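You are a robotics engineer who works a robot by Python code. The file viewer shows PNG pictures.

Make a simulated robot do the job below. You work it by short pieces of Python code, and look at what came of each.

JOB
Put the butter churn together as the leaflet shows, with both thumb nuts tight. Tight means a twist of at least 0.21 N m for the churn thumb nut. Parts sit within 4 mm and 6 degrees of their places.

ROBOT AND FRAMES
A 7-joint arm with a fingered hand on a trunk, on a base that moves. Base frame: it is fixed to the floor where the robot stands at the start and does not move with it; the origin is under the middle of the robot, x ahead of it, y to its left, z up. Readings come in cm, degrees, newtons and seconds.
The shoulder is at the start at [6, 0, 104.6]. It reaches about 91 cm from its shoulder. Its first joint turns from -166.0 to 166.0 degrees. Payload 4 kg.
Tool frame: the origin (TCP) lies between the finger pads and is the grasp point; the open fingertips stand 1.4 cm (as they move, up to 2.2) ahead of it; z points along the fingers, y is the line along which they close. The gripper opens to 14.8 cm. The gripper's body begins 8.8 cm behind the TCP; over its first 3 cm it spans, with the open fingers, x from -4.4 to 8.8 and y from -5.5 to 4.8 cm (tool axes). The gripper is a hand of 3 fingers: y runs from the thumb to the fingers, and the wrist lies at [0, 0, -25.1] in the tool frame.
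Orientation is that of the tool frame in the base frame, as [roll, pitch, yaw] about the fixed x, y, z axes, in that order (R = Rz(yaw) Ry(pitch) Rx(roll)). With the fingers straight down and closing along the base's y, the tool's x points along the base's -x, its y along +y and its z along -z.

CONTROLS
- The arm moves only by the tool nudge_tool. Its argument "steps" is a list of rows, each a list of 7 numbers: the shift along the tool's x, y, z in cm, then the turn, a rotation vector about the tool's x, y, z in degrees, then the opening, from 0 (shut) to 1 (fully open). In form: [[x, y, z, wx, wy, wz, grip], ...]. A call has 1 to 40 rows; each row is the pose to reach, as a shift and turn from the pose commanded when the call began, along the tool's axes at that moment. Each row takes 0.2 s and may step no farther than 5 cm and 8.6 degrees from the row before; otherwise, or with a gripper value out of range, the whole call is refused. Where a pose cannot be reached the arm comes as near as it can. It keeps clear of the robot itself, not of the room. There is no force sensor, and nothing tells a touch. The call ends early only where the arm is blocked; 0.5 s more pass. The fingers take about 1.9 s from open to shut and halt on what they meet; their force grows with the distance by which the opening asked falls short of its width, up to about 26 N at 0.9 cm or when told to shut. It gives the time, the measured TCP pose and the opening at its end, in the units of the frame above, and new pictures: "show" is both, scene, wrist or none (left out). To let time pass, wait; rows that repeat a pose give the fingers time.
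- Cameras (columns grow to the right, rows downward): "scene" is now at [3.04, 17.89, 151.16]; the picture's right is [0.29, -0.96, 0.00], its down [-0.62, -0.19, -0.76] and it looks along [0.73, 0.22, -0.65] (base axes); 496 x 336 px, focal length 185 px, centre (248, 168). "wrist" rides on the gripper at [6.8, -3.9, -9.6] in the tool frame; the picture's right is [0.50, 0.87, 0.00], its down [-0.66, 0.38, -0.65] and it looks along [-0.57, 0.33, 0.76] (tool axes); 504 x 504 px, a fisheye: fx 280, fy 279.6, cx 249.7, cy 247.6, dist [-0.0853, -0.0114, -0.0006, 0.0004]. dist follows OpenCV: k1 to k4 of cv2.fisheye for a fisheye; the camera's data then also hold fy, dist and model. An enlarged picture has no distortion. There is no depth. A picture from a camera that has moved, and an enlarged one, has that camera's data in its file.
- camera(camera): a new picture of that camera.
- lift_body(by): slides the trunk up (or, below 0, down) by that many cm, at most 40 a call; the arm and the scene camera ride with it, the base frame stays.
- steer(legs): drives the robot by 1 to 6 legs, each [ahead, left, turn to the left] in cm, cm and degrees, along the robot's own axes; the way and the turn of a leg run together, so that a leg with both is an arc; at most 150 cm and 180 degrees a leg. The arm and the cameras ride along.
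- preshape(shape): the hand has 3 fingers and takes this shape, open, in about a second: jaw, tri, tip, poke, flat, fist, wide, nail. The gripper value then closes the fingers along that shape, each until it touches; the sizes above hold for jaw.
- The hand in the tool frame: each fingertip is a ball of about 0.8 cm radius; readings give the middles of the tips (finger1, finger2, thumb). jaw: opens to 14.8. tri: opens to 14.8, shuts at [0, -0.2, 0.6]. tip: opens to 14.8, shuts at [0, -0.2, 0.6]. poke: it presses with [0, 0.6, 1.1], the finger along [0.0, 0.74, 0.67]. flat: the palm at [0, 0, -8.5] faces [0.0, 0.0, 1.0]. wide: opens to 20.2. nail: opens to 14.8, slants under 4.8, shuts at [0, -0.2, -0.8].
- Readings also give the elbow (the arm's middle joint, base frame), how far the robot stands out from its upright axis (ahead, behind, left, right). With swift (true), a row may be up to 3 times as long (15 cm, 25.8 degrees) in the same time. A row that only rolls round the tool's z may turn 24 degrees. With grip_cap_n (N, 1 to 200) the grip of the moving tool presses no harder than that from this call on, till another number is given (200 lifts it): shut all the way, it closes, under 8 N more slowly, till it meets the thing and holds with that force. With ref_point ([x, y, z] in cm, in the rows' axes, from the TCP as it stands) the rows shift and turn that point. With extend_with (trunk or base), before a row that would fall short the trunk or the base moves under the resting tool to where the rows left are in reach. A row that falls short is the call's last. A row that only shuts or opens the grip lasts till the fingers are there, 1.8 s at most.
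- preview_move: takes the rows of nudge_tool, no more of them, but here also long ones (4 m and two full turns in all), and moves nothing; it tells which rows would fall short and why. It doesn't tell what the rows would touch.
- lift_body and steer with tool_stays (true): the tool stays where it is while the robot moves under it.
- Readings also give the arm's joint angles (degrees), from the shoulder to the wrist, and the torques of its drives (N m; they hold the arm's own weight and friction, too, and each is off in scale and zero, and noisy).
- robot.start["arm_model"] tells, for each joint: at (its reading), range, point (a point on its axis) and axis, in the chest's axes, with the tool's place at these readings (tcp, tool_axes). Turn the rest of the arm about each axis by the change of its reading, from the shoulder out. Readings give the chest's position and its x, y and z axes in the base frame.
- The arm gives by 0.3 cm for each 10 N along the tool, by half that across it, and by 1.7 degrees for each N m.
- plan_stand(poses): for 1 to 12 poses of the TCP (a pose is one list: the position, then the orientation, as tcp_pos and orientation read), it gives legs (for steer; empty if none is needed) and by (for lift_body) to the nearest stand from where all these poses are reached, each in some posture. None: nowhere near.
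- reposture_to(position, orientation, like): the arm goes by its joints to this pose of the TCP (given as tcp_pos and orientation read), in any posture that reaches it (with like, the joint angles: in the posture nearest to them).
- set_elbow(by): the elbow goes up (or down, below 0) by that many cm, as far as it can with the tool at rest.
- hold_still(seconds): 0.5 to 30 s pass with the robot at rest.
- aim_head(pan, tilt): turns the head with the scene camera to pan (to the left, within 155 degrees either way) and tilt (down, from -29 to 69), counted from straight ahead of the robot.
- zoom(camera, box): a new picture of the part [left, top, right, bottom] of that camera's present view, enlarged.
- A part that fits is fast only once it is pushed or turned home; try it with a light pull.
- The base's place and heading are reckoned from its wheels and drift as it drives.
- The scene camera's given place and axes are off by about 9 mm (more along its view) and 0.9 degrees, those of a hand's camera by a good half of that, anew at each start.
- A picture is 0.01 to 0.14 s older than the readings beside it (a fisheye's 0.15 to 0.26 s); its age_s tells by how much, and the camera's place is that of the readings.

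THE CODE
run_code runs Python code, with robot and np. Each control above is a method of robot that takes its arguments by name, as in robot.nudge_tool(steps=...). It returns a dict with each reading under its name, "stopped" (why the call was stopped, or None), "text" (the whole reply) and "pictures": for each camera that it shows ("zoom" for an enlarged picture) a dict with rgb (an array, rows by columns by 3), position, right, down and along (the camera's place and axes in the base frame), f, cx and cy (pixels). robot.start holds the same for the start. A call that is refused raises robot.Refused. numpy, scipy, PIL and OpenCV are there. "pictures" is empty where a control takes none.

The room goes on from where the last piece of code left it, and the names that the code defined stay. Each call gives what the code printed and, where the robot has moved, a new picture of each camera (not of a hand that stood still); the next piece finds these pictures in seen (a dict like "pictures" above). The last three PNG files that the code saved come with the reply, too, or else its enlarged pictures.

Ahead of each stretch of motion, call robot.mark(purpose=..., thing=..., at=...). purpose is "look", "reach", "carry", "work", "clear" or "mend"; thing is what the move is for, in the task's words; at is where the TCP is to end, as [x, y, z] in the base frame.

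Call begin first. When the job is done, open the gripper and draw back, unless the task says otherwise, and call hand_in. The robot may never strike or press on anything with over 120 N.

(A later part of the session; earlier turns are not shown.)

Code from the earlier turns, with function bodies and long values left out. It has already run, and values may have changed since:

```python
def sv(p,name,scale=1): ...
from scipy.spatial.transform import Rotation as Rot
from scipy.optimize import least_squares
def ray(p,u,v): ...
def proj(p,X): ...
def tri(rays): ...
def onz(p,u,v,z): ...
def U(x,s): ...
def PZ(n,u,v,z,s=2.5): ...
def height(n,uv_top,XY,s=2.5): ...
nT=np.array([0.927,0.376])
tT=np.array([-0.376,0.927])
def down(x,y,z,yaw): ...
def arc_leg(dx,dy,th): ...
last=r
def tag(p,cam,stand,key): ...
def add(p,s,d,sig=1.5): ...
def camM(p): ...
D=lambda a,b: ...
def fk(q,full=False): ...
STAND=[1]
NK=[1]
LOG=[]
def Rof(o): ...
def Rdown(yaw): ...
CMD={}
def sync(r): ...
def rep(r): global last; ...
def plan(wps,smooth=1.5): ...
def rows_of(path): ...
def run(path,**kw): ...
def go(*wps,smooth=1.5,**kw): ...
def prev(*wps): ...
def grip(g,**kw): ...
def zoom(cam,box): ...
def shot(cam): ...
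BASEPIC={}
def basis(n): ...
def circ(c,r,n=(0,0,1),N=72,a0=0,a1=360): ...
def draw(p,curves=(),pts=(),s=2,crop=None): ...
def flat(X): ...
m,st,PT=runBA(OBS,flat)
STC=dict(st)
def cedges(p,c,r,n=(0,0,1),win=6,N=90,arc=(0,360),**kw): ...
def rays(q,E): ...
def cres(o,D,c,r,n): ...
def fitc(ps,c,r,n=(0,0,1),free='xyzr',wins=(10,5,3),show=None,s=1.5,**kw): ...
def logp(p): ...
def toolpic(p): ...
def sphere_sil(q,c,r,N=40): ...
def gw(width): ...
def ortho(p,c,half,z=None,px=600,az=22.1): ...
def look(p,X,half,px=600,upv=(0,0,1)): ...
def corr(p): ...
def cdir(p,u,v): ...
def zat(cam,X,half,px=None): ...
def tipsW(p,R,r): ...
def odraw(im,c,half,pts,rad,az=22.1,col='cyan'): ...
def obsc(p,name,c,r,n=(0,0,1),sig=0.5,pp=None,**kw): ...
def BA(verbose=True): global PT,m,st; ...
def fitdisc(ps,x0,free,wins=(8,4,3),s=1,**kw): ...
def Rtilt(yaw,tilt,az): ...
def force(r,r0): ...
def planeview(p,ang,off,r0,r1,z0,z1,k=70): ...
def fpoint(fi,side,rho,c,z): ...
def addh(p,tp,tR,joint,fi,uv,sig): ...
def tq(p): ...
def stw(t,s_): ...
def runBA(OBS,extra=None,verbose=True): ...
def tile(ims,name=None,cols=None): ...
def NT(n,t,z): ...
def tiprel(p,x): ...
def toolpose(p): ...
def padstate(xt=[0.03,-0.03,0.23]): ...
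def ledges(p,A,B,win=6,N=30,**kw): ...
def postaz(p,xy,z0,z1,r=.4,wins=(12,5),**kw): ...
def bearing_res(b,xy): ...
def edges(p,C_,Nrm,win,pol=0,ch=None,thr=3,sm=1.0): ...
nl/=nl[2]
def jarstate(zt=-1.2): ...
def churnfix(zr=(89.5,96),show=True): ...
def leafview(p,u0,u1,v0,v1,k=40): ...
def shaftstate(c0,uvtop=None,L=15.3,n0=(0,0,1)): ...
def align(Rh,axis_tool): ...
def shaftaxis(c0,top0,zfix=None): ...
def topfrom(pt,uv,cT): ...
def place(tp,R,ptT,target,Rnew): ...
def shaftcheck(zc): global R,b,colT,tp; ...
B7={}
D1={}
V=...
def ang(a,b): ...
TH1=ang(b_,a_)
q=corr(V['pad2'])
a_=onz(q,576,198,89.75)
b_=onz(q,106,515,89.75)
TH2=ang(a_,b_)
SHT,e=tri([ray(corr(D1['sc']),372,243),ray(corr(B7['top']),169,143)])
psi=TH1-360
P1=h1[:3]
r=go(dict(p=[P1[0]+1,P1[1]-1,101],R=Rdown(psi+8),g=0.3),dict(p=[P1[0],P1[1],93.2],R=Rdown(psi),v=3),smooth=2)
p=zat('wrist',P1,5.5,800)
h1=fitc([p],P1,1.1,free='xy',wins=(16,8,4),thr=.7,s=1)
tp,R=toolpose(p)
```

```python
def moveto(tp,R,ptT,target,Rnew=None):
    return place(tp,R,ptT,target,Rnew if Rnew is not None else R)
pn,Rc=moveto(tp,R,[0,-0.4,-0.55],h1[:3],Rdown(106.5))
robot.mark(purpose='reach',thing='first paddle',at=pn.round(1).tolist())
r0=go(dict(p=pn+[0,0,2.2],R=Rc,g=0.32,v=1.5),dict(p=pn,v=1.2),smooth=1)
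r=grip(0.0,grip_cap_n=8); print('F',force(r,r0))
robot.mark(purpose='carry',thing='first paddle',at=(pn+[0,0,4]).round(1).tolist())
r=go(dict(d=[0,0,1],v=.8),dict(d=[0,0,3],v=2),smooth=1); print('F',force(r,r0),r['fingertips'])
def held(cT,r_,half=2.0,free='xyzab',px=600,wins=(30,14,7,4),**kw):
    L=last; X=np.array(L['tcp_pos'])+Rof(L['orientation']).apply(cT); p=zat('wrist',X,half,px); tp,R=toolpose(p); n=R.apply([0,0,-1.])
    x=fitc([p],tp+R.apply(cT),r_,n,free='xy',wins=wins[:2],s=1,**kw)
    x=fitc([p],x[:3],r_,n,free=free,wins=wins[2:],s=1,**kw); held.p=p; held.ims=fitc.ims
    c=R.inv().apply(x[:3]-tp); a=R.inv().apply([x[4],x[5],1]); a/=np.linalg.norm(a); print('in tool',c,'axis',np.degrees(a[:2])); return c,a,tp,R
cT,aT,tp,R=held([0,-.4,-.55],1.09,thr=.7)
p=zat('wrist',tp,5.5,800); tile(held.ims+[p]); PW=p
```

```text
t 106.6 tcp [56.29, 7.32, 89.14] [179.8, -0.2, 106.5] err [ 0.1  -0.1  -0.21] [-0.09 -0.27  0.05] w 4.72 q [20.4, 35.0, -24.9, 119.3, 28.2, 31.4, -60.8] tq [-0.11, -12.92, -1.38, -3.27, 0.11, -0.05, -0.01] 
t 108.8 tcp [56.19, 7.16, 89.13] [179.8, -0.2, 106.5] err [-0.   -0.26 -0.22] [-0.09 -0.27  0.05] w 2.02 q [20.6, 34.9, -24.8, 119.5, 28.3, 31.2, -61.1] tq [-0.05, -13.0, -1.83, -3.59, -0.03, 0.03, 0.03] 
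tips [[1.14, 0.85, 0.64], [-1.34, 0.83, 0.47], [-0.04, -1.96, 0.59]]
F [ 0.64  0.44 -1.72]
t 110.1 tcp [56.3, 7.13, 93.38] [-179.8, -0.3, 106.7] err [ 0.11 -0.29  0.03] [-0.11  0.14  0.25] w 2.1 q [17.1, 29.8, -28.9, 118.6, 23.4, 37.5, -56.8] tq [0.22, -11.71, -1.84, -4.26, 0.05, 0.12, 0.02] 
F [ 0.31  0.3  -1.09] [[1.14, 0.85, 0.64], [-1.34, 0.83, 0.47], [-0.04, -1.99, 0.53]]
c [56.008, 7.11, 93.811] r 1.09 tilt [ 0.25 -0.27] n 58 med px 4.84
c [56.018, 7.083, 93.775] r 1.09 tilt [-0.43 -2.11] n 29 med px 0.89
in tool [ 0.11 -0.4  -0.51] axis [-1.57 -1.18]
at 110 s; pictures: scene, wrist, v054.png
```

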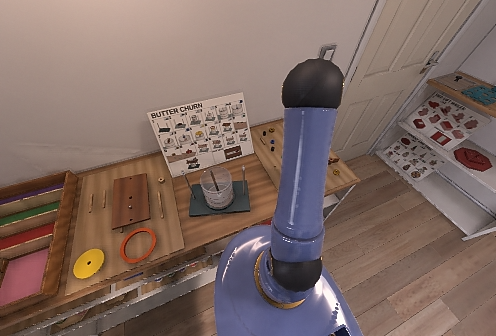

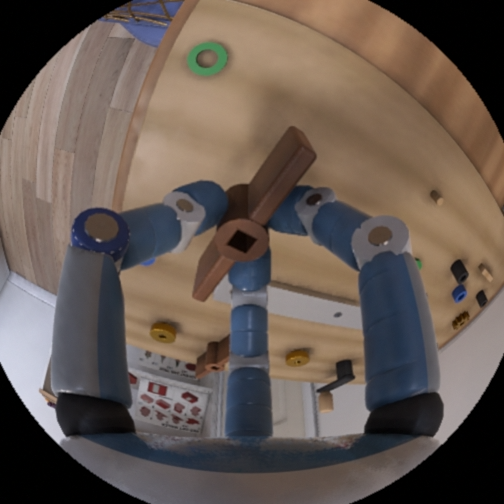

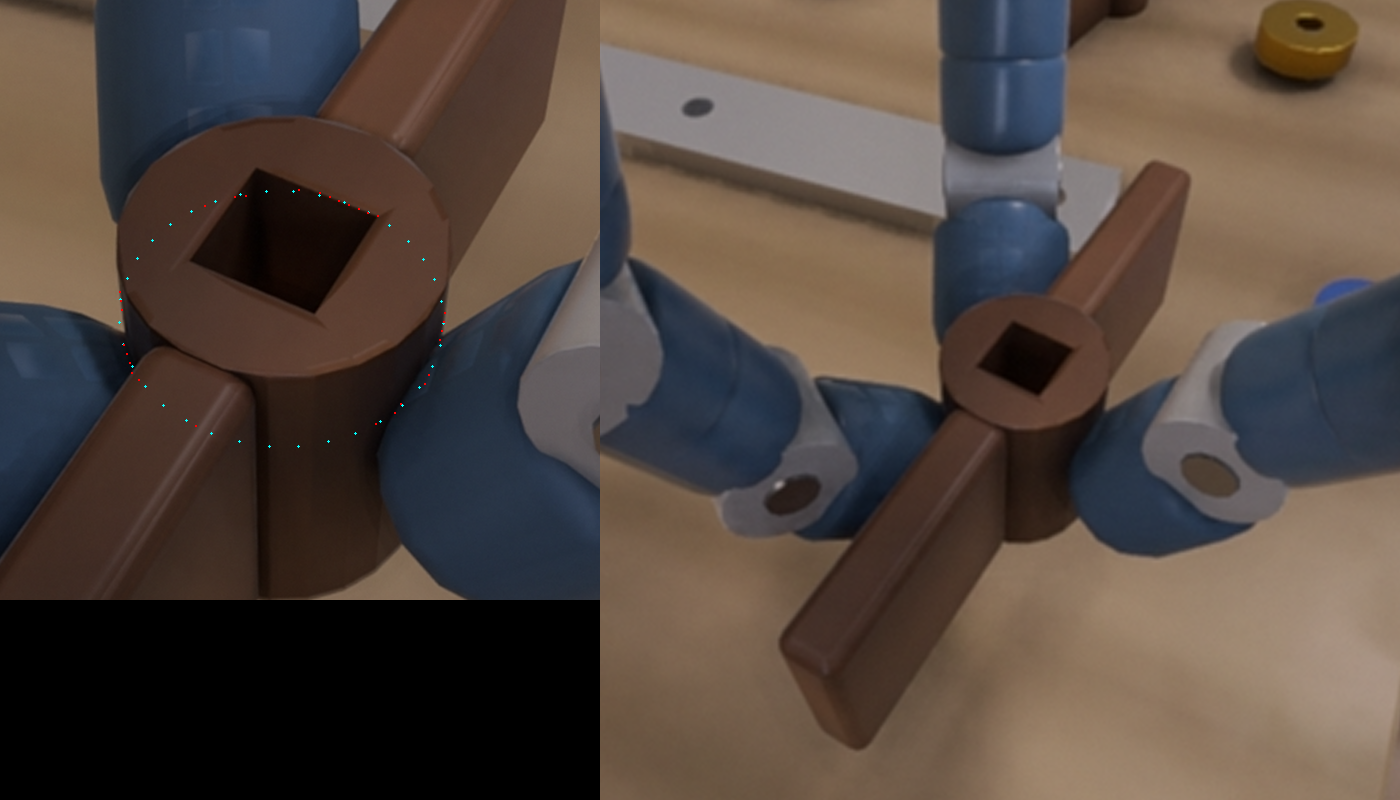

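```python
def seg(a,b,n=12,m=0.0):
    a=np.array(a,float);b=np.array(b,float); t=np.linspace(m,1-m,n)[:,None]; return (a+t*(b-a),np.tile((b-a)/np.linalg.norm(b-a),(n,1)))
def arc(r_,z,a0=0,a1=360,n=40,c=(0,0)):
    t=np.radians(np.linspace(a0,a1,n,endpoint=a1-a0<359)); return (np.c_[c[0]+r_*np.cos(t),c[1]+r_*np.sin(t),np.full(n,z)],np.c_[-np.sin(t),np.cos(t),np.zeros(n)])
def square(h,z,n=8):
    P=[(h,h,z),(-h,h,z),(-h,-h,z),(h,-h,z)]; return [seg(P[i],P[(i+1)%4],n,.15) for i in range(4)]
def cylsil(r_,z0,z1,camL,n=8,c=(0,0)):
    d=camL[:2]-np.array(c); az=np.arctan2(d[1],d[0]); b_=np.arccos(r_/np.linalg.norm(d))
    return [seg((c[0]+r_*np.cos(az+s*b_),c[1]+r_*np.sin(az+s*b_),z0),(c[0]+r_*np.cos(az+s*b_),c[1]+r_*np.sin(az+s*b_),z1),n) for s in(1,-1)]
def camaz(camL): return np.degrees(np.arctan2(camL[1],camL[0]))
def pnp(obs,t,Rp,prior=None):
    """obs: list of (pic, model point, (u,v))"""
    def f(x):
        Rx=Rot.from_rotvec(x[3:])*Rp; out=[(proj(corr(p),t+x[:3]+Rx.apply(X))[0]-uv)/p['f']*1e3 for p,X,uv in obs]
        if prior is not None: out.append(x/np.array(prior))
        return np.concatenate(out)
    s=least_squares(f,np.zeros(6)); return t+s.x[:3],Rot.from_rotvec(s.x[3:])*Rp
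def fitm(ps,model,t,Rp,wins=(12,7,4),prior=(9,9,9,9,9,9),thr=.7,s=1,quiet=False,**kw):
    """edge fit of a wire model; model(camera position in part axes)->list of (pts,tangents); prior: sd of the change (cm, deg; world axes)"""
    ps=ps if isinstance(ps,list) else [ps]; qs=[corr(p) for p in ps]; t0=np.array(t,float);R0=Rp; x=np.zeros(6); pr=np.array(prior,float)
    pose=lambda x:(t0+x[:3],Rot.from_rotvec(np.radians(x[3:]))*R0)
    for win in wins:
        t,Rp=pose(x); data=[]
        for p,q in zip(ps,qs):
            M=model(Rp.inv().apply(q['position']-t)); X=np.concatenate([a[0] for a in M]); Tn=np.concatenate([a[1] for a in M])
            C_=proj(q,t+Rp.apply(X)); T_=proj(q,t+Rp.apply(X+1e-3*Tn))-C_; T_/=np.linalg.norm(T_,axis=1)[:,None]; N_=np.c_[-T_[:,1],T_[:,0]]
            E,ok=edges(p,C_,N_,win,thr=thr,**kw); data.append((q,X[ok],N_[ok],E[ok],X))
        def f(x):
            t,Rp=pose(x); return np.concatenate([((proj(q,t+Rp.apply(X))-E)*N_).sum(1) for q,X,N_,E,_ in data])
        fs=max(.8,win/4)
        def g(x):
            e=f(x); return np.r_[np.sign(e)*fs*np.sqrt(np.log1p((e/fs)**2))/3,x/pr]
        sol=least_squares(g,x,x_scale=[.1,.1,.1,1,1,1]); x=sol.x
    t,Rp=pose(x); e=f(x); fitm.sd=np.sqrt(np.diag(np.linalg.inv(sol.jac.T@sol.jac)))
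    fitm.ims=[draw(p,[t+Rp.apply(d[4])],d[3],s) for p,d in zip(ps,data)]
    if not quiet: print('pos',np.round(t,3).tolist(),'rpy',Rp.as_euler('xyz',degrees=True),'n',len(e),'med',round(float(np.median(np.abs(e))),2),'sd',fitm.sd)
    return t,Rp
def intool(p,t,Rp):
    tp,R=toolpose(p); return R.inv().apply(t-tp),R.inv()*Rp
WZ=[-0.2,-2.8]
def paddle(camL):
    az=camaz(camL); M=[arc(1.09,0,n=44)]+square(.46,0)+[arc(1.09,-3.0,az-60,az-15,8),arc(1.09,-3.0,az+15,az+60,8)]
    sy=np.sign(camL[1])
    for sx in(1,-1):
        M+=[seg((sx*1.4,-sy*.37,WZ[0]-.03),(sx*4.3,-sy*.37,WZ[0]-.03)),seg((sx*1.4,sy*.37,WZ[1]+.03),(sx*4.3,sy*.37,WZ[1]+.03))]
    return M
Rz=lambda a:Rot.from_euler('z',a,degrees=True)
ph=held.p; tp,R=toolpose(ph); t0=tp+R.apply([0,-.4,-.9]); R0=Rz(106.5)
cs=[(.46,.46,0),(-.46,.46,0),(-.46,-.46,0),(.46,-.46,0)]; px=[(257,169),(379,216),(313,312),(192,260)]
pp=proj(corr(ph),t0+R0.apply(cs)); order=[int(np.argmin(np.linalg.norm(pp-pp.mean(0)-(np.array(u)-np.mean(px,0)),axis=1))) for u in px]
t1,R1=pnp([(ph,np.array(cs[i]),np.array(u)) for i,u in zip(order,px)],t0,R0,prior=[1,1,1,.03,.03,.05])
t1,R1=fitm([ph,PW],paddle,t1,R1); PT_,PR_=intool(ph,t1,R1); print(PT_); tile(fitm.ims)
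```

```text
pos [56.116, 6.956, 94.355] rpy [ -0.5    0.19 105.83] n 212 med 0.92 sd [0.02 0.02 0.03 0.38 0.21 0.18]
[-0.04 -0.34 -1.09]
at 110 s; pictures: v055.png
```

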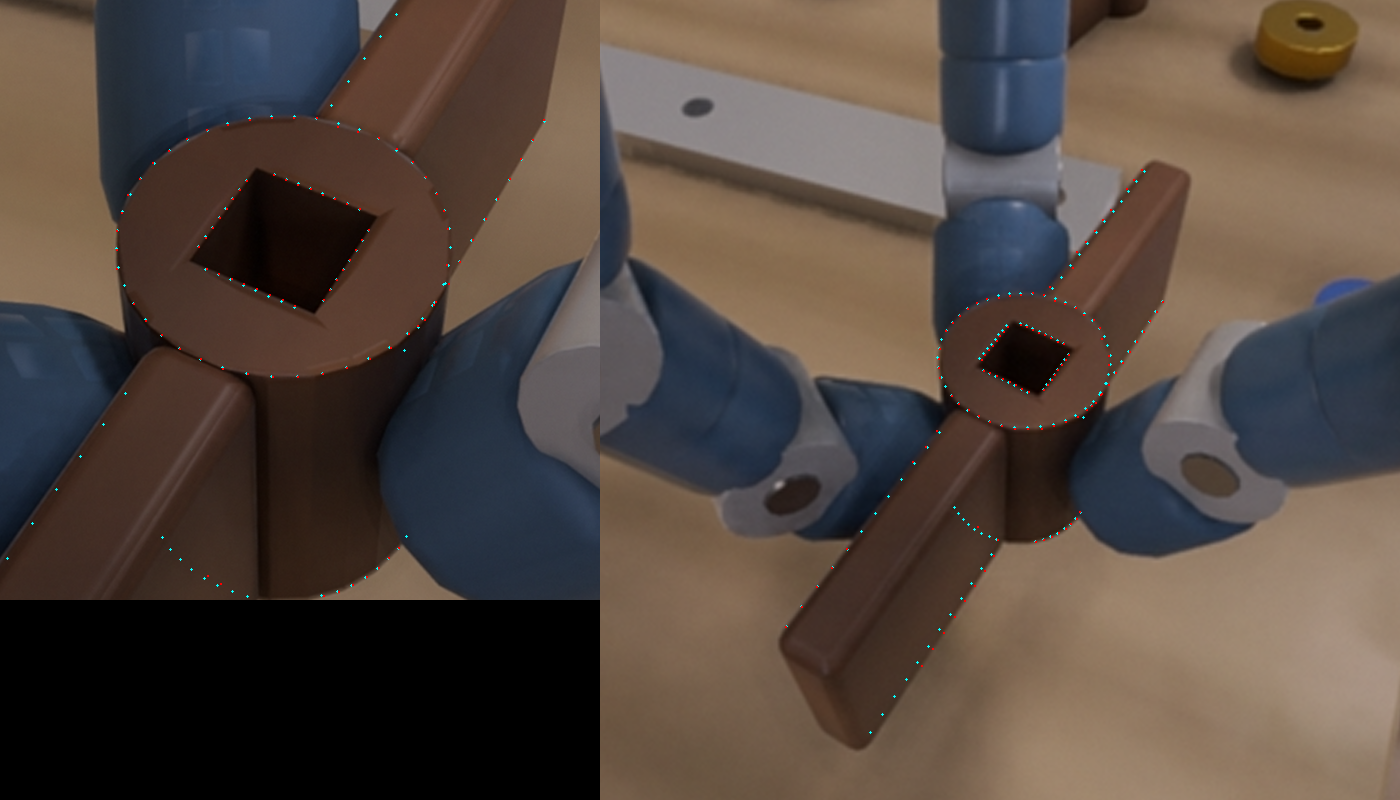

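```python
print(PR_.as_euler('xyz',degrees=True))
Rn=Rz(96)*PR_.inv(); tip=np.array([49.4,43.55,107.1])
tgt=tip+[0,0,3.3+3.0]-Rn.apply(PT_); print(tgt)
robot.mark(purpose='carry',thing='first paddle',at=tgt.round(1).tolist())
r=go(dict(p=[55,12,108],v=3.5),dict(p=[52,27,114.5],R=Rn),dict(p=[tgt[0],tgt[1],114]),dict(p=tgt,v=1.5),smooth=2.5); print(r['elbow'])
E1={'wt':zat('wrist',tip-[0,0,1],2.2,600),'s':zat('scene',tip+[0,0,1],7,700),'wh':zat('wrist',tip+[0,0,5.3],3,600)}
tile([draw(E1['wt'],[[tip]],s=1),E1['s'],E1['wh']])
```

```text
[179.33  -0.51   0.81]
[ 49.72  43.64 112.3 ]
t 113.8 tcp [49.69, 43.51, 112.11] [-179.3, -0.6, 97.0] err [-0.03 -0.13 -0.19] [0.07 0.05 0.2 ] w 1.99 q [-24.5, 7.1, -10.8, 107.9, 2.4, 65.5, 27.4] tq [0.45, -9.79, -0.36, -5.58, 0.14, -0.05, -0.04] 
[24.69, 25.51, 147.59]
at 114 s; pictures: scene, wrist, v056.png
```

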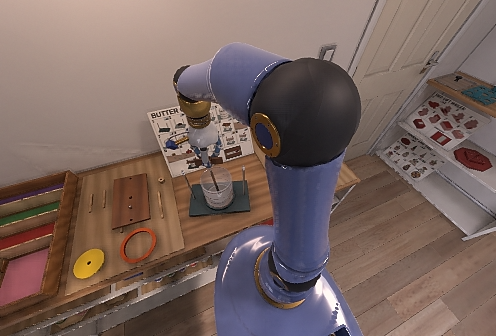

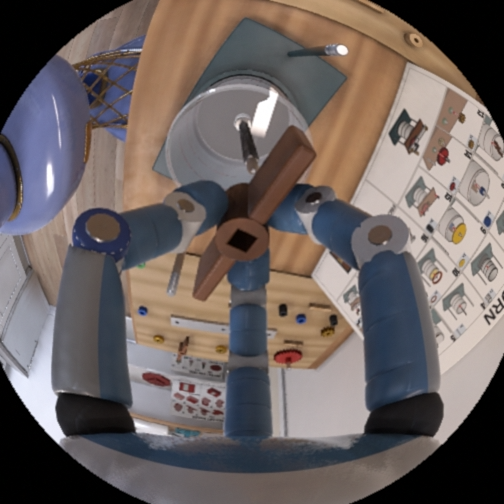

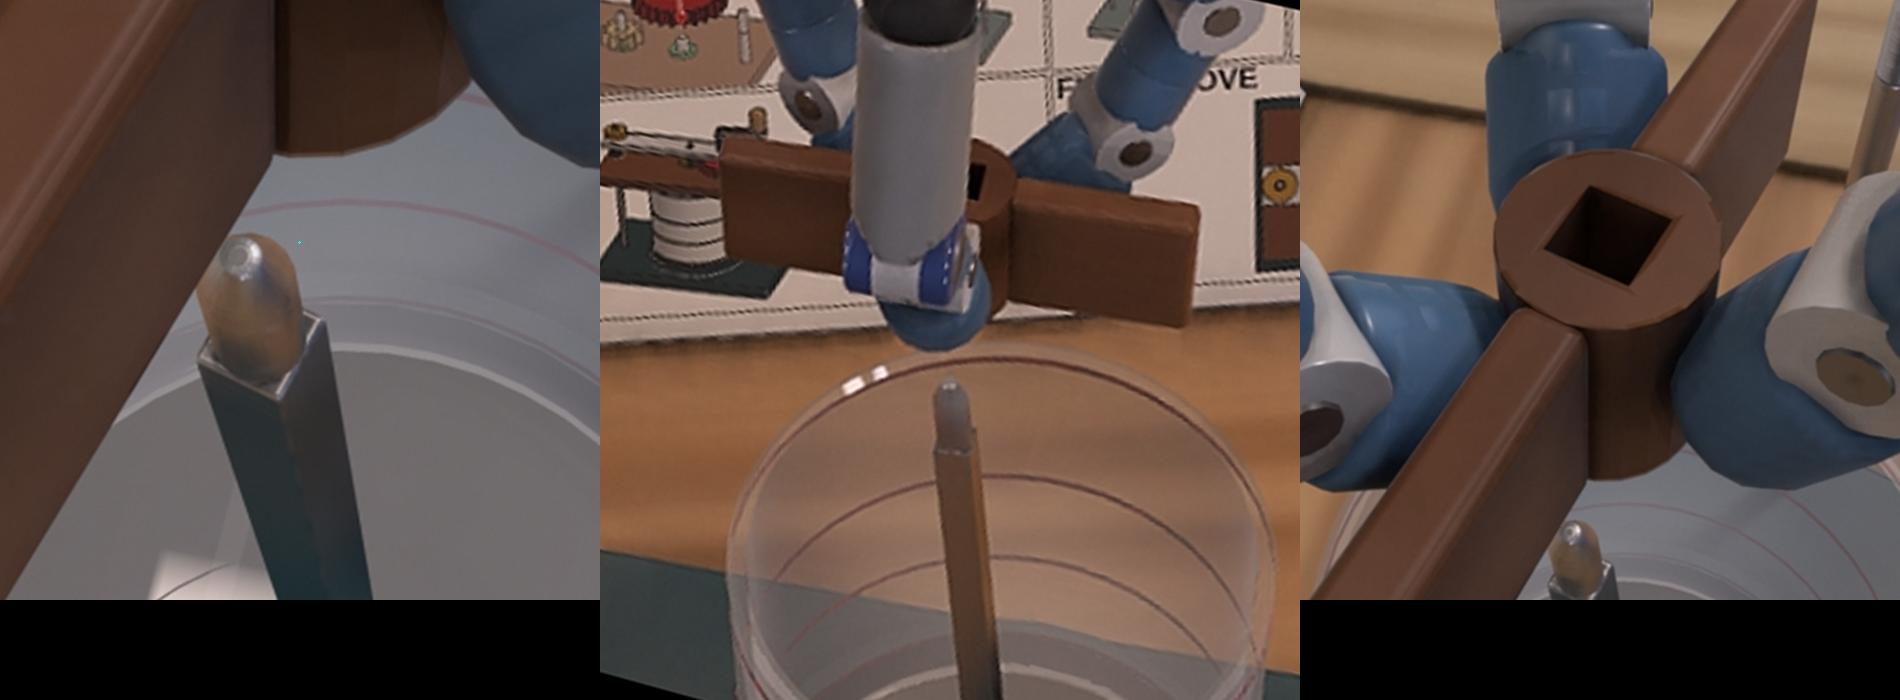

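```python
def ray2(p,X): q=corr(p); d=np.array(X)-q['position']; return q['position'],d/np.linalg.norm(d)
tp,R=toolpose(E1['wh'])
tw,Rw=fitm(E1['wh'],paddle,tp+R.apply(PT_),R*PR_,prior=(.2,.2,.2,1,1,1))
def paddle_s(camL):
    sy=np.sign(camL[1]); M=[]
    for sx in(1,-1):
        M+=[seg((sx*2.4,-sy*.37,-.23),(sx*4.3,-sy*.37,-.23),8),seg((sx*2.4,sy*.37,-2.77),(sx*4.3,sy*.37,-2.77),8),seg((sx*4.55,0,-.7),(sx*4.55,0,-2.3),14)]
    return M
ts,Rs_=fitm(E1['s'],paddle_s,tw,Rw,prior=(.3,.3,.3,.1,.1,.1),wins=(14,8,4)); ims=fitm.ims
hole,e=tri([ray2(E1['wh'],tw),ray2(E1['s'],ts)]); print('hole',hole,e,'in tool',R.inv().apply(hole-tp))
tipX,e=tri([ray(corr(E1['wt']),241,255),ray(corr(E1['s']),350,384)]); print('tip',tipX,e)
qt=corr(E1['wt']); P=[onz(qt,u,v,tipX[2]-2.25) for u,v in [(199,360),(279,398),(327,323)]]
print([ang(P[i],P[i+1]) for i in(0,1)],[round(np.linalg.norm(P[i+1]-P[i]),2) for i in(0,1)],(P[0]+P[2])/2)
pb=zat('wrist',[49.35,42.56,91],2,500); ims.append(pb); tile(ims)
```

```text
pos [49.428, 43.376, 113.256] rpy [-0.36 -0.03 96.18] n 97 med 0.57 sd [0.02 0.03 0.04 0.48 0.31 0.23]
pos [49.243, 43.314, 113.301] rpy [-0.36 -0.02 96.2 ] n 46 med 2.13 sd [0.18 0.04 0.23 0.1  0.1  0.1 ]
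hole [ 49.42  43.35 113.16] [0.047441230267110654, 0.04744123026711572] in tool [-0.03 -0.36 -0.99]
tip [ 49.83  43.66 106.47] [0.028294589208247466, 0.028294589208273043]
[np.float64(-171.57557425412028), np.float64(-85.45746093670088)] [np.float64(0.73), np.float64(0.76)] [ 49.89  43.37 104.22]
at 114 s; pictures: v057.png
```

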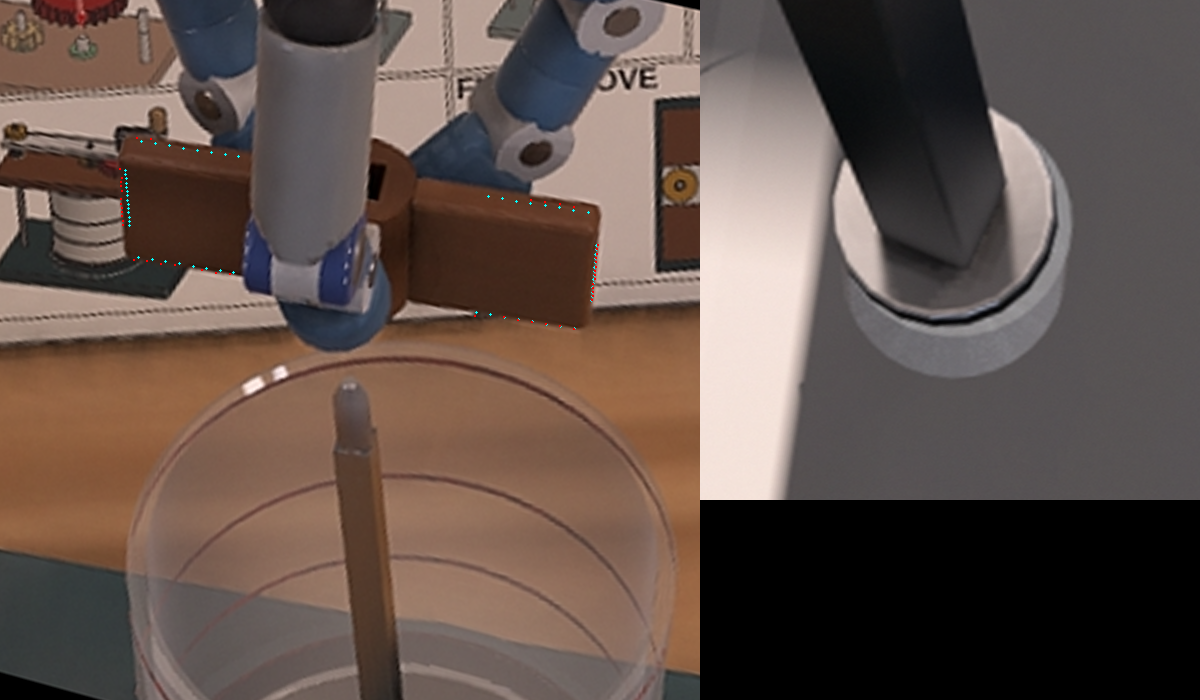

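```python
bb=fitc([pb],onz(corr(pb),253,268,89.25),.952,free='xy',pol=-1,thr=1,wins=(14,6,4),arc=(60,190))
ctr=bb[:2]; print('lean',tipX[:2]-ctr)
d1=tipX[:2]-hole[:2]+0.08*(ctr-tipX[:2]); dz=(hole[2]-3.0)-tipX[2]
robot.mark(purpose='carry',thing='first paddle',at=[49.7,42.9,107])
r0=go(dict(d=[*d1,-(dz-1.0)],v=1.3),dict(d=[0,0,-2.4],v=.6),smooth=1); print('F',force(r0,LOG[-2]))
def padfit(show=True):
    global PT_,PR_,tp,R
    X=np.array(last['tcp_pos'])+Rof(last['orientation']).apply(PT_+[0,0,1]); p=zat('wrist',X,3.2,600); tp,R=toolpose(p)
    t,Rw=fitm(p,paddle,tp+R.apply(PT_),R*PR_,prior=(.3,.3,.3,3,3,3),wins=(20,10,5)); a,b_=intool(p,t,Rw); print('in tool',a,np.degrees((PR_.inv()*b_).as_rotvec())); padfit.ims=fitm.ims; return t,Rw,a,b_
t,Rw,a,b_=padfit()
tile(padfit.ims+[zat('scene',tipX,6,600),zat('wrist',[*ctr,99],4,600)])
```

```text
c [49.464, 42.3, 89.25] r 0.952 tilt [0. 0.] n 90 med px 0.26
lean [0.37 1.36]
t 115.8 tcp [50.14, 43.82, 107.18] [-179.4, -0.7, 97.0] err [ 0.04 -0.02 -0.03] [ 0.18 -0.04  0.2 ] w 2.03 q [-23.9, 11.1, -10.5, 112.2, 3.5, 57.1, 26.3] tq [-0.28, -10.43, -0.17, -5.37, 0.01, -0.03, 0.03] 
F [ 0.13  0.23 -0.38]
pos [49.861, 43.615, 108.252] rpy [-0.14 -0.03 96.32] n 115 med 0.71 sd [0.02 0.03 0.04 0.51 0.32 0.26]
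in tool [ 0.01 -0.33 -1.09] [-0.01  0.12  0.16]
at 116 s; pictures: scene, wrist, v058.png
```

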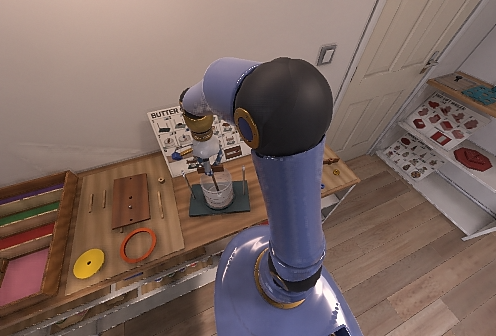

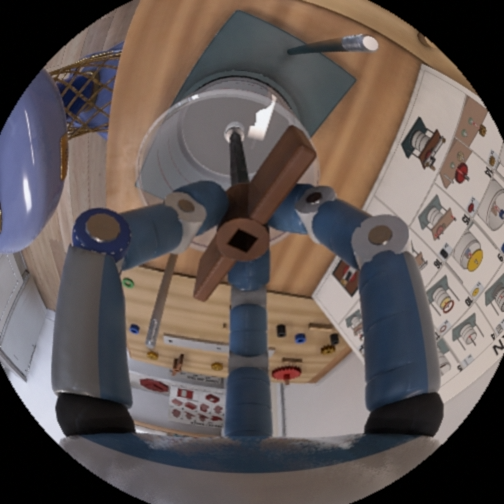

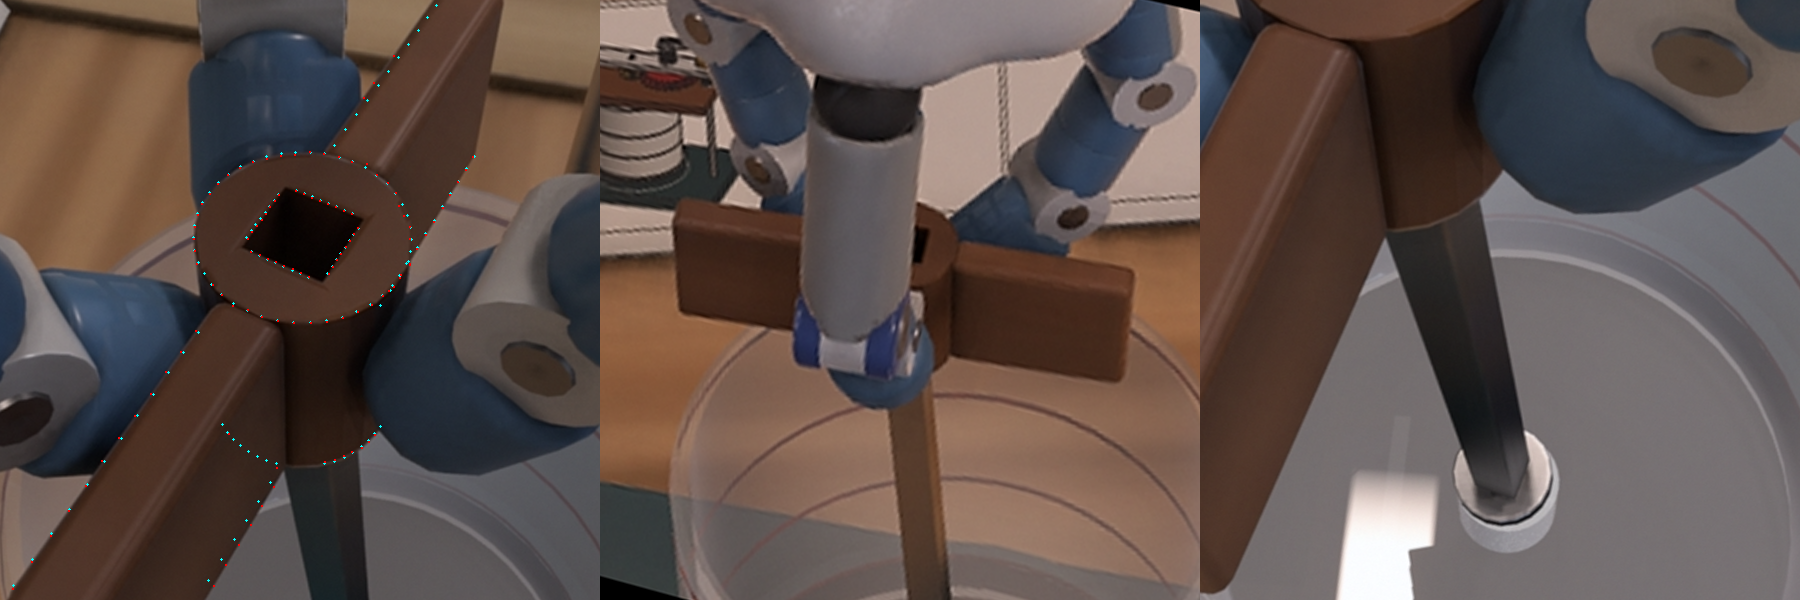

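```python
CTR=np.array([49.42,42.42])
d=CTR-(t[:2]+[0.04,-0.05])
r=go(dict(d=[*d,-0.2],v=.6),dict(d=[0,0,-1.3],v=.4),smooth=1); Fz=force(r,r0); print('F',Fz,r['fingertips'])
t,Rw,a,b_=padfit()
pb=zat('wrist',[*CTR,91.3],2,500)
tile(padfit.ims+[zat('scene',[*CTR,104],6,600),pb])
```

```text
t 117.6 tcp [49.72, 42.68, 105.65] [-179.4, -0.7, 97.0] err [ 0.1  -0.01 -0.06] [ 0.18 -0.04  0.2 ] w 2.03 q [-23.2, 10.8, -10.8, 115.6, 3.5, 54.0, 25.2] tq [0.32, -9.41, -0.34, -5.17, 0.09, -0.04, -0.05] 
F [-0.14 -0.09  1.62] [[1.32, 0.64, 0.59], [-1.31, 0.75, 0.55], [-0.04, -1.88, 0.63]]
pos [49.362, 42.523, 106.896] rpy [-0.15 -0.   96.33] n 112 med 0.69 sd [0.02 0.03 0.04 0.52 0.31 0.25]
in tool [ 0.02 -0.33 -1.1 ] [-0.08  0.06  0.13]
at 118 s; pictures: scene, wrist, v059.png
```

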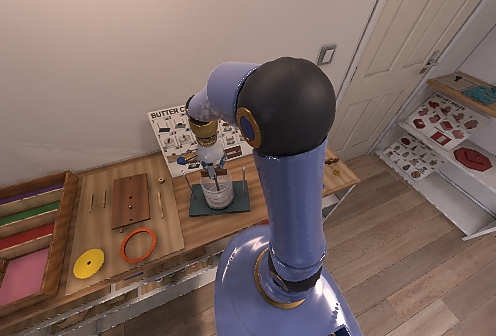

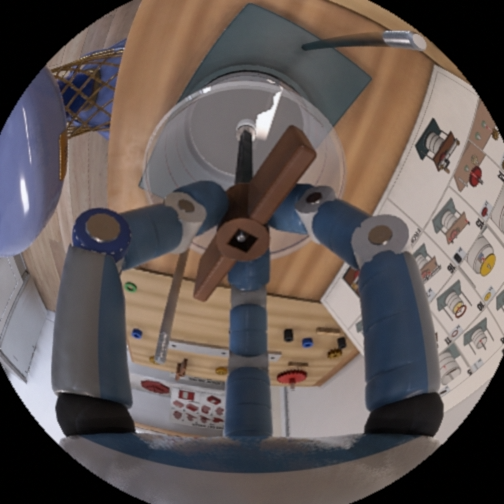

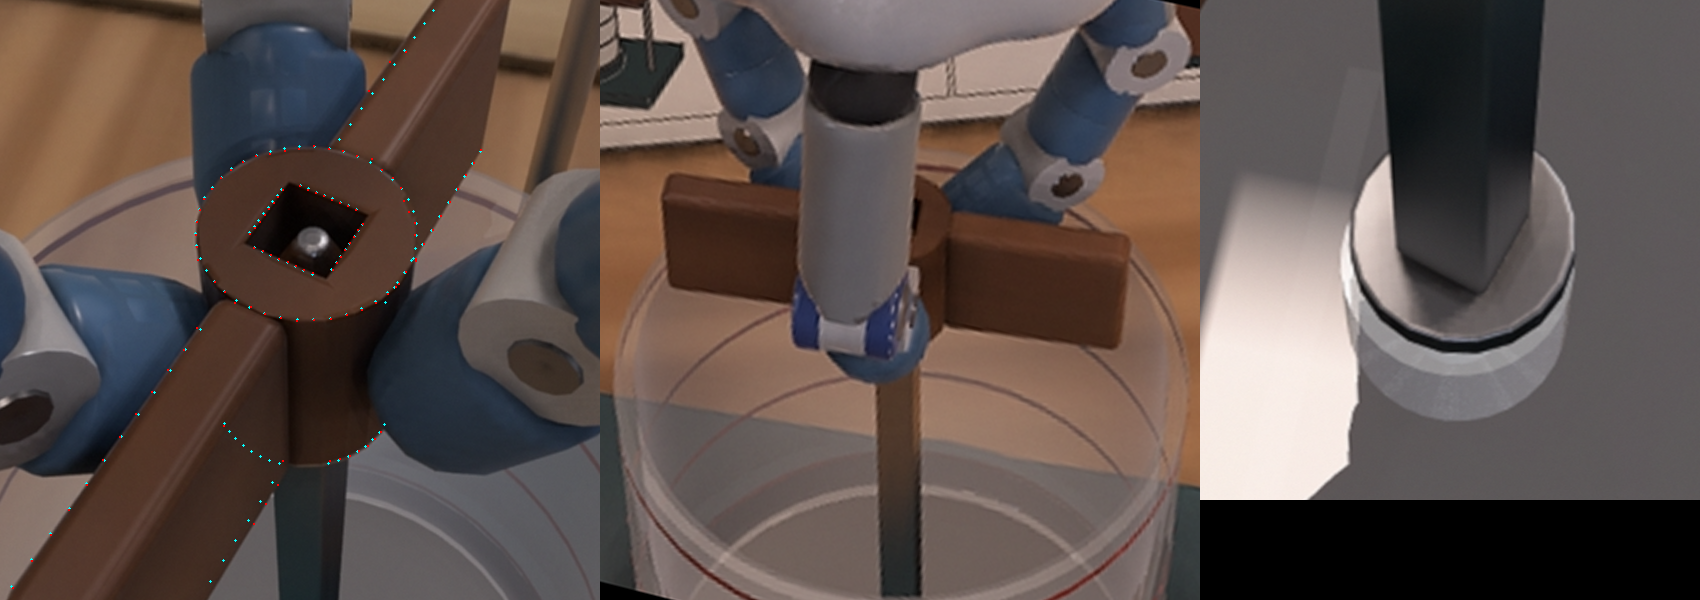

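```python
pw=BASEPIC['w'+str(NK[0])]; pg=BASEPIC['w%d'%[L['nk'] for L in LOG if abs(L['clock']-105.3)<.05][0]]
tile([planeview(p,a_,off,0,8,-9,2,50) for p in (pw,pg) for a_,off in[(270,.85),(30,-.85)]])
```

```text
at 118 s; pictures: v060.png
```

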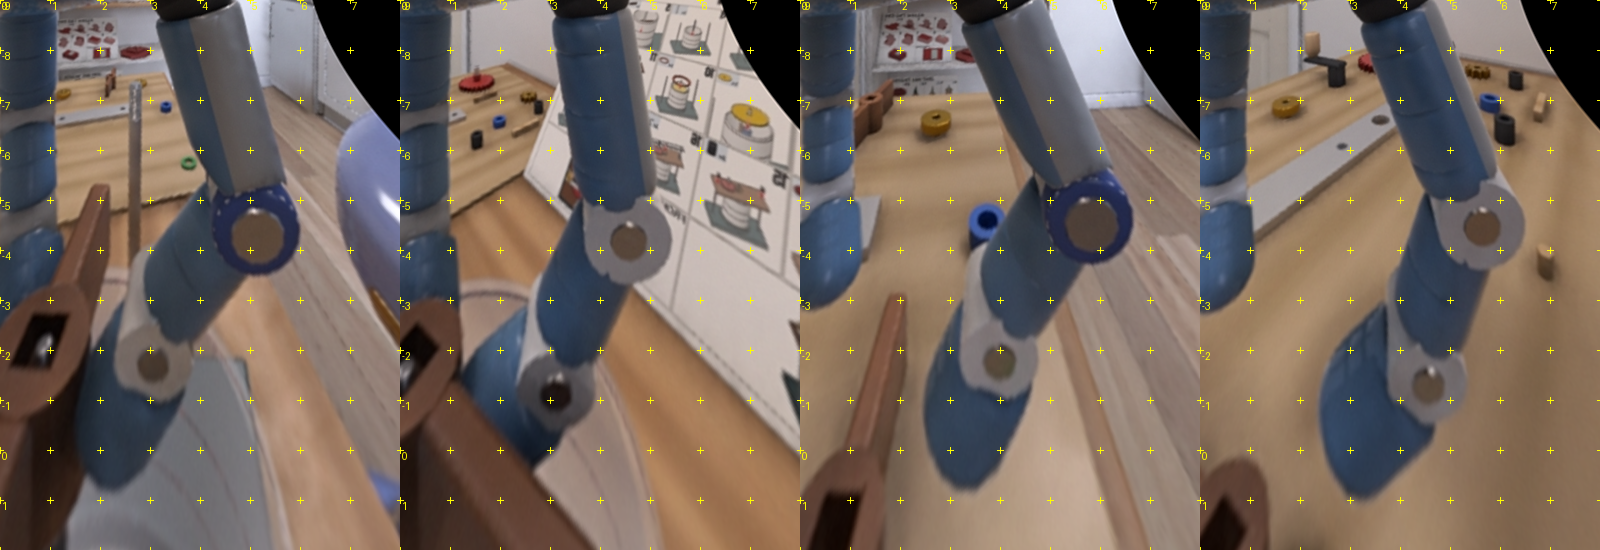

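```python
robot.mark(purpose='carry',thing='first paddle',at=[49.7,42.7,99.8])
r=go(dict(d=[0,0,-5.9],v=1.3),smooth=1); Fz=force(r,r0); print('F',Fz,r['fingertips'])
if Fz[2]<3:
    robot.mark(purpose='clear',thing='first paddle',at=[49.7,42.7,111])
    r=grip(0.23)
    r=go(dict(d=[0,0,11],v=3),smooth=1.5)
E2={'w':zat('wrist',[*CTR,95],6,700),'s':zat('scene',[*CTR,97],11,700)}
tile([draw(E2['w'],[circ([*CTR,94.25],1.1)],s=1),draw(E2['s'],[circ([*CTR,94.25],1.1)],s=1)])
```

```text
t 119.1 tcp [49.65, 42.7, 99.71] [-179.4, -0.6, 97.0] err [ 0.03  0.01 -0.1 ] [ 0.08 -0.05  0.2 ] w 2.03 q [-26.0, 17.1, -14.1, 120.0, 7.2, 43.9, 21.9] tq [0.05, -11.13, -0.4, -4.56, 0.07, -0.06, -0.01] 
F [0.12 0.23 0.64] [[1.32, 0.64, 0.59], [-1.31, 0.75, 0.55], [-0.04, -1.88, 0.63]]
t 120.5 tcp [49.54, 42.68, 99.75] [-179.4, -0.7, 97.0] err [-0.08 -0.01 -0.06] [ 0.18 -0.04  0.2 ] w 3.34 q [-26.0, 17.0, -14.1, 120.1, 7.2, 43.8, 21.9] tq [-0.13, -11.15, -0.16, -5.2, 0.27, -0.47, -0.04] 
tips [[1.99, 1.15, 0.5], [-2.19, 1.25, 0.67], [-0.05, -2.43, 0.59]]
t 122.3 tcp [49.74, 42.83, 110.82] [-179.5, -0.7, 97.0] err [0.12 0.14 0.01] [ 0.2  -0.14  0.2 ] w 3.38 q [-27.1, 7.1, -14.6, 110.3, 3.0, 63.0, 25.9] tq [0.22, -8.41, -0.25, -5.89, 0.08, 0.09, 0.0]
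at 122 s; pictures: scene, wrist, v061.png
```

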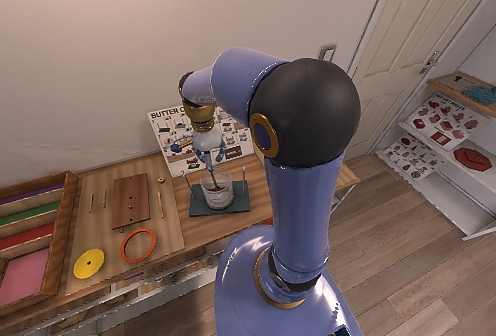

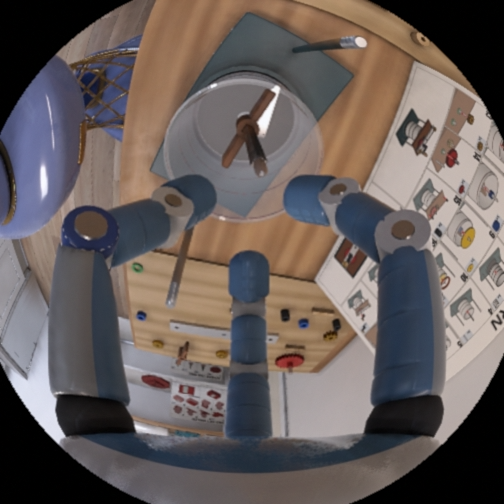

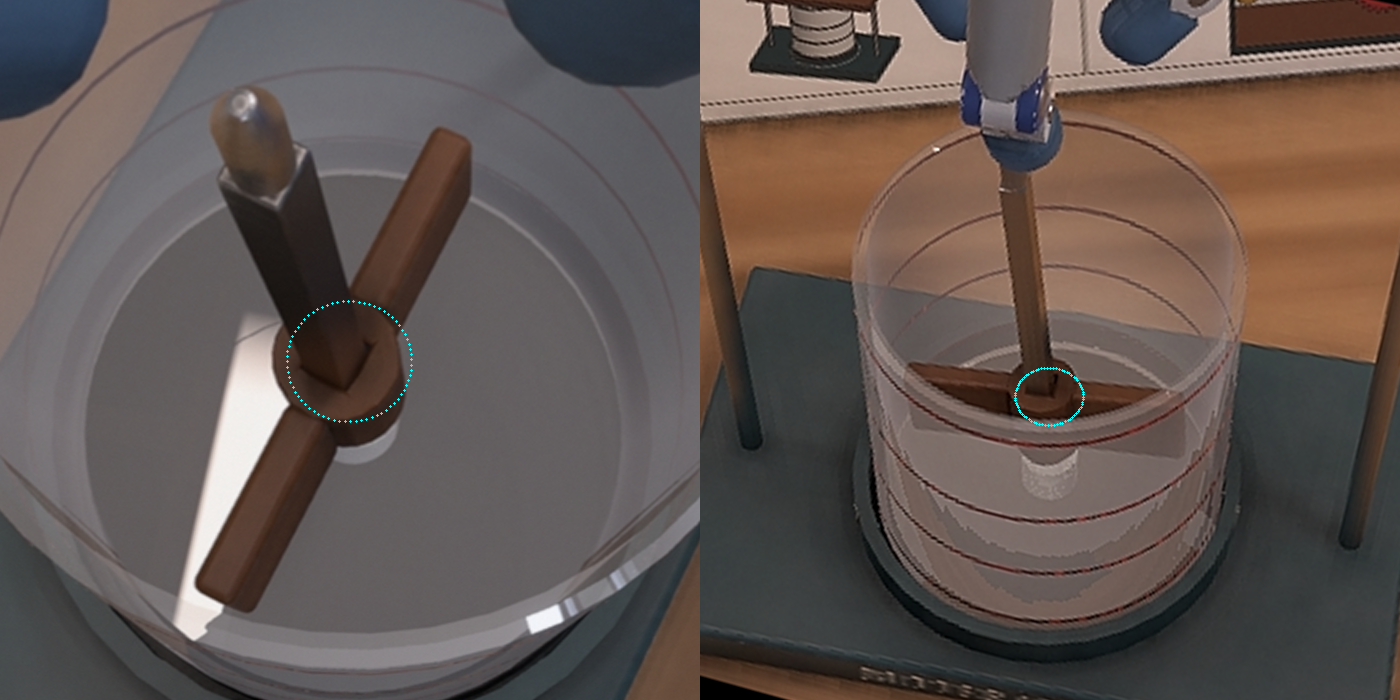

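```python
qw=corr(E2['w']); tipX=onz(qw,242,101,106.5); print('tip',tipX,toolpose(E2['w'])[0]-CMD['p'])
B1_=np.array([55.25,-2.9,88.06])
robot.mark(purpose='reach',thing='blue spacer',at=[55.25,-2.9,90.5])
r=go(dict(p=[51,33,113],R=Rdown(85)),dict(p=[53.5,12,107],R=Rdown(60)),dict(p=[*B1_[:2],96],R=Rdown(37),g=0.25),dict(p=[*B1_[:2],90.8],R=Rdown(35),v=2.5),smooth=2.5); print(r['fingertips'])
def ringm(ro,ri,h):
    def M(camL):
        az=camaz(camL); return [arc(ro,0,n=48),arc(ri,0,n=32),arc(ro,-h,az-55,az+55,14)]+cylsil(ro,-.1,-h+.1,camL,5)
    return M
blue=ringm(1.104,.619,1.2)
p=zat('wrist',B1_,2.2,600); tp,R=toolpose(p)
t,Rw=fitm(p,blue,B1_,Rz(0),prior=(1,1,.001,.01,.01,.01),wins=(40,20,8,4)); ims=fitm.ims
t2,_=fitm(p,blue,t,Rz(0),prior=(1,1,1,5,5,.01),wins=(6,4)); print(tp); tile(ims)
```

```text
tip [ 49.93  43.56 106.5 ] [0.11 0.05 0.11]
t 126.2 tcp [55.25, -3.13, 90.74] [-180.0, 0.2, 35.1] err [ 0.   -0.23 -0.06] [-0.11  0.16  0.1 ] w 3.57 q [27.4, 39.2, -34.2, 111.0, 33.3, 39.9, -5.3] tq [0.11, -14.15, -2.55, -3.63, 0.07, -0.02, -0.04] 
[[2.22, 1.25, 0.57], [-2.21, 1.26, 0.7], [-0.03, -2.6, 0.69]]
pos [55.172, -2.952, 88.06] rpy [-0.  0.  0.] n 70 med 1.15 sd [0.01 0.01 0.   0.01 0.01 0.01]
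pos [55.116, -3.064, 87.791] rpy [-0.05 -0.09  0.  ] n 102 med 0.16 sd [0.01 0.02 0.03 0.44 0.52 0.01]
[55.29 -3.18 90.74]
at 126 s; pictures: scene, wrist, v062.png
```

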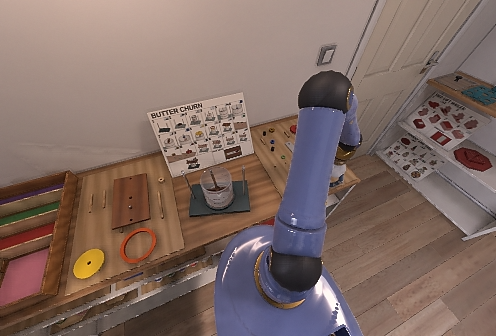

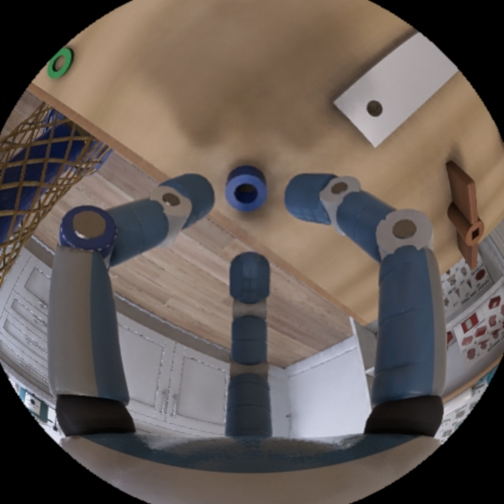

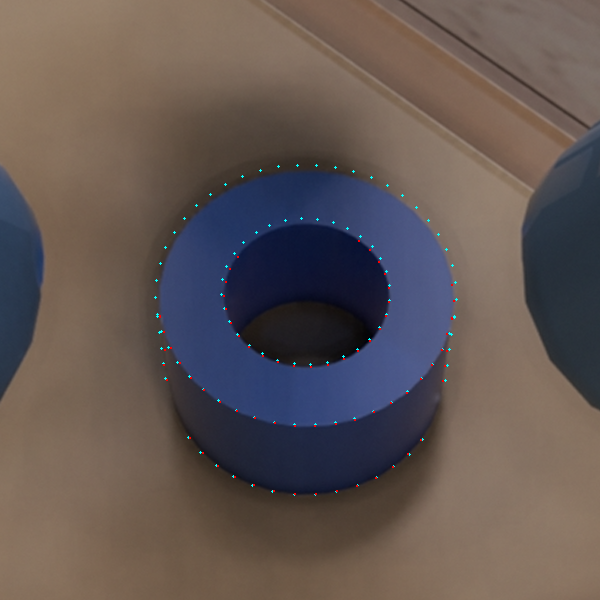

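```python
blue=ringm(1.1,.616,1.2)
def relfit(p,model,t0,**kw):
    t,Rw=fitm(p,model,t0,Rz(0),prior=(1,1,1,.01,.01,.01),quiet=True,**kw); a,_=intool(p,t,Rw); print('world',t.round(3).tolist(),'tool',a.round(3).tolist(),p['age_s']); return t,a
relfit(p,blue,t2,wins=(6,4)); relfit(zat('wrist',B1_,2.2,600),blue,t2,wins=(12,6,4))
r=robot.hold_still(seconds=0.5); rep(r)
p=zat('wrist',B1_,2.2,600); t,a=relfit(p,blue,t2,wins=(20,12,6,4)); tile(fitm.ims)
```

```text
world [55.127, -3.042, 87.834] tool [-0.041, -0.205, 2.903] 0.183
world [55.127, -3.041, 87.835] tool [-0.04, -0.205, 2.901] 0.183
t 126.7 tcp [55.26, -3.11, 90.79] [179.9, 0.2, 35.2] err [ 0.01 -0.21 -0.01] [-0.2   0.11  0.2 ] w 3.57 q [27.3, 39.1, -34.2, 111.1, 33.3, 39.8, -5.4] tq [-0.03, -13.87, -2.77, -3.9, -0.01, 0.02, 0.0] 
world [55.0, -3.357, 87.296] tool [-0.339, 0.07, 3.668] 0.159
at 127 s; pictures: scene, wrist, v063.png
```

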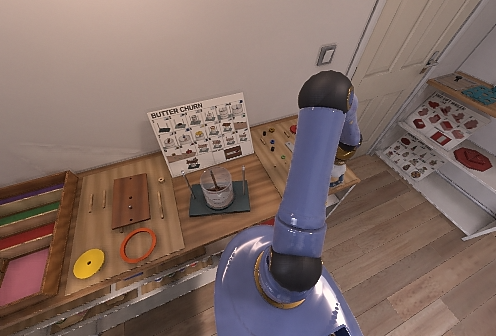

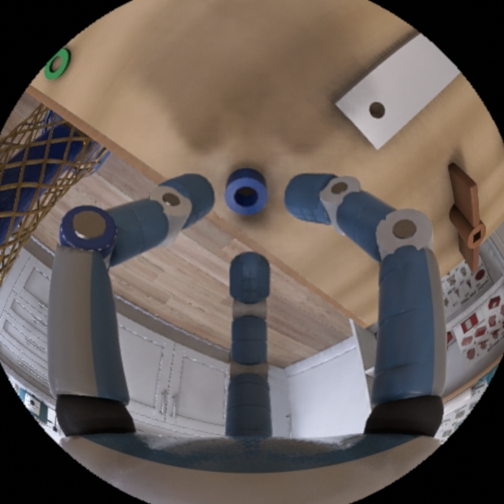

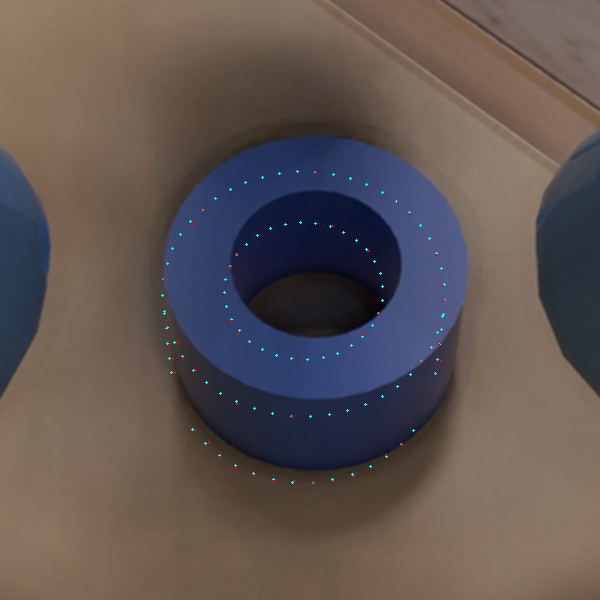

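```python
c0=onz(corr(p),316,265,88.06); t,a=relfit(p,blue,c0,wins=(14,8,4)); print(toolpose(p)[0])
_plan0=plan
def plan(wps,smooth=1.5,tail=0):
    out=_plan0(wps,smooth); return out+[out[-1]]*tail
def go(*wps,smooth=1.5,tail=1,**kw): return run(plan(wps,smooth,tail),**kw)
tile(fitm.ims)
```

```text
world [55.09, -2.97, 88.377] tool [-0.047, -0.194, 2.586] 0.159
[55.25 -3.09 90.96]
at 127 s; pictures: v064.png
```

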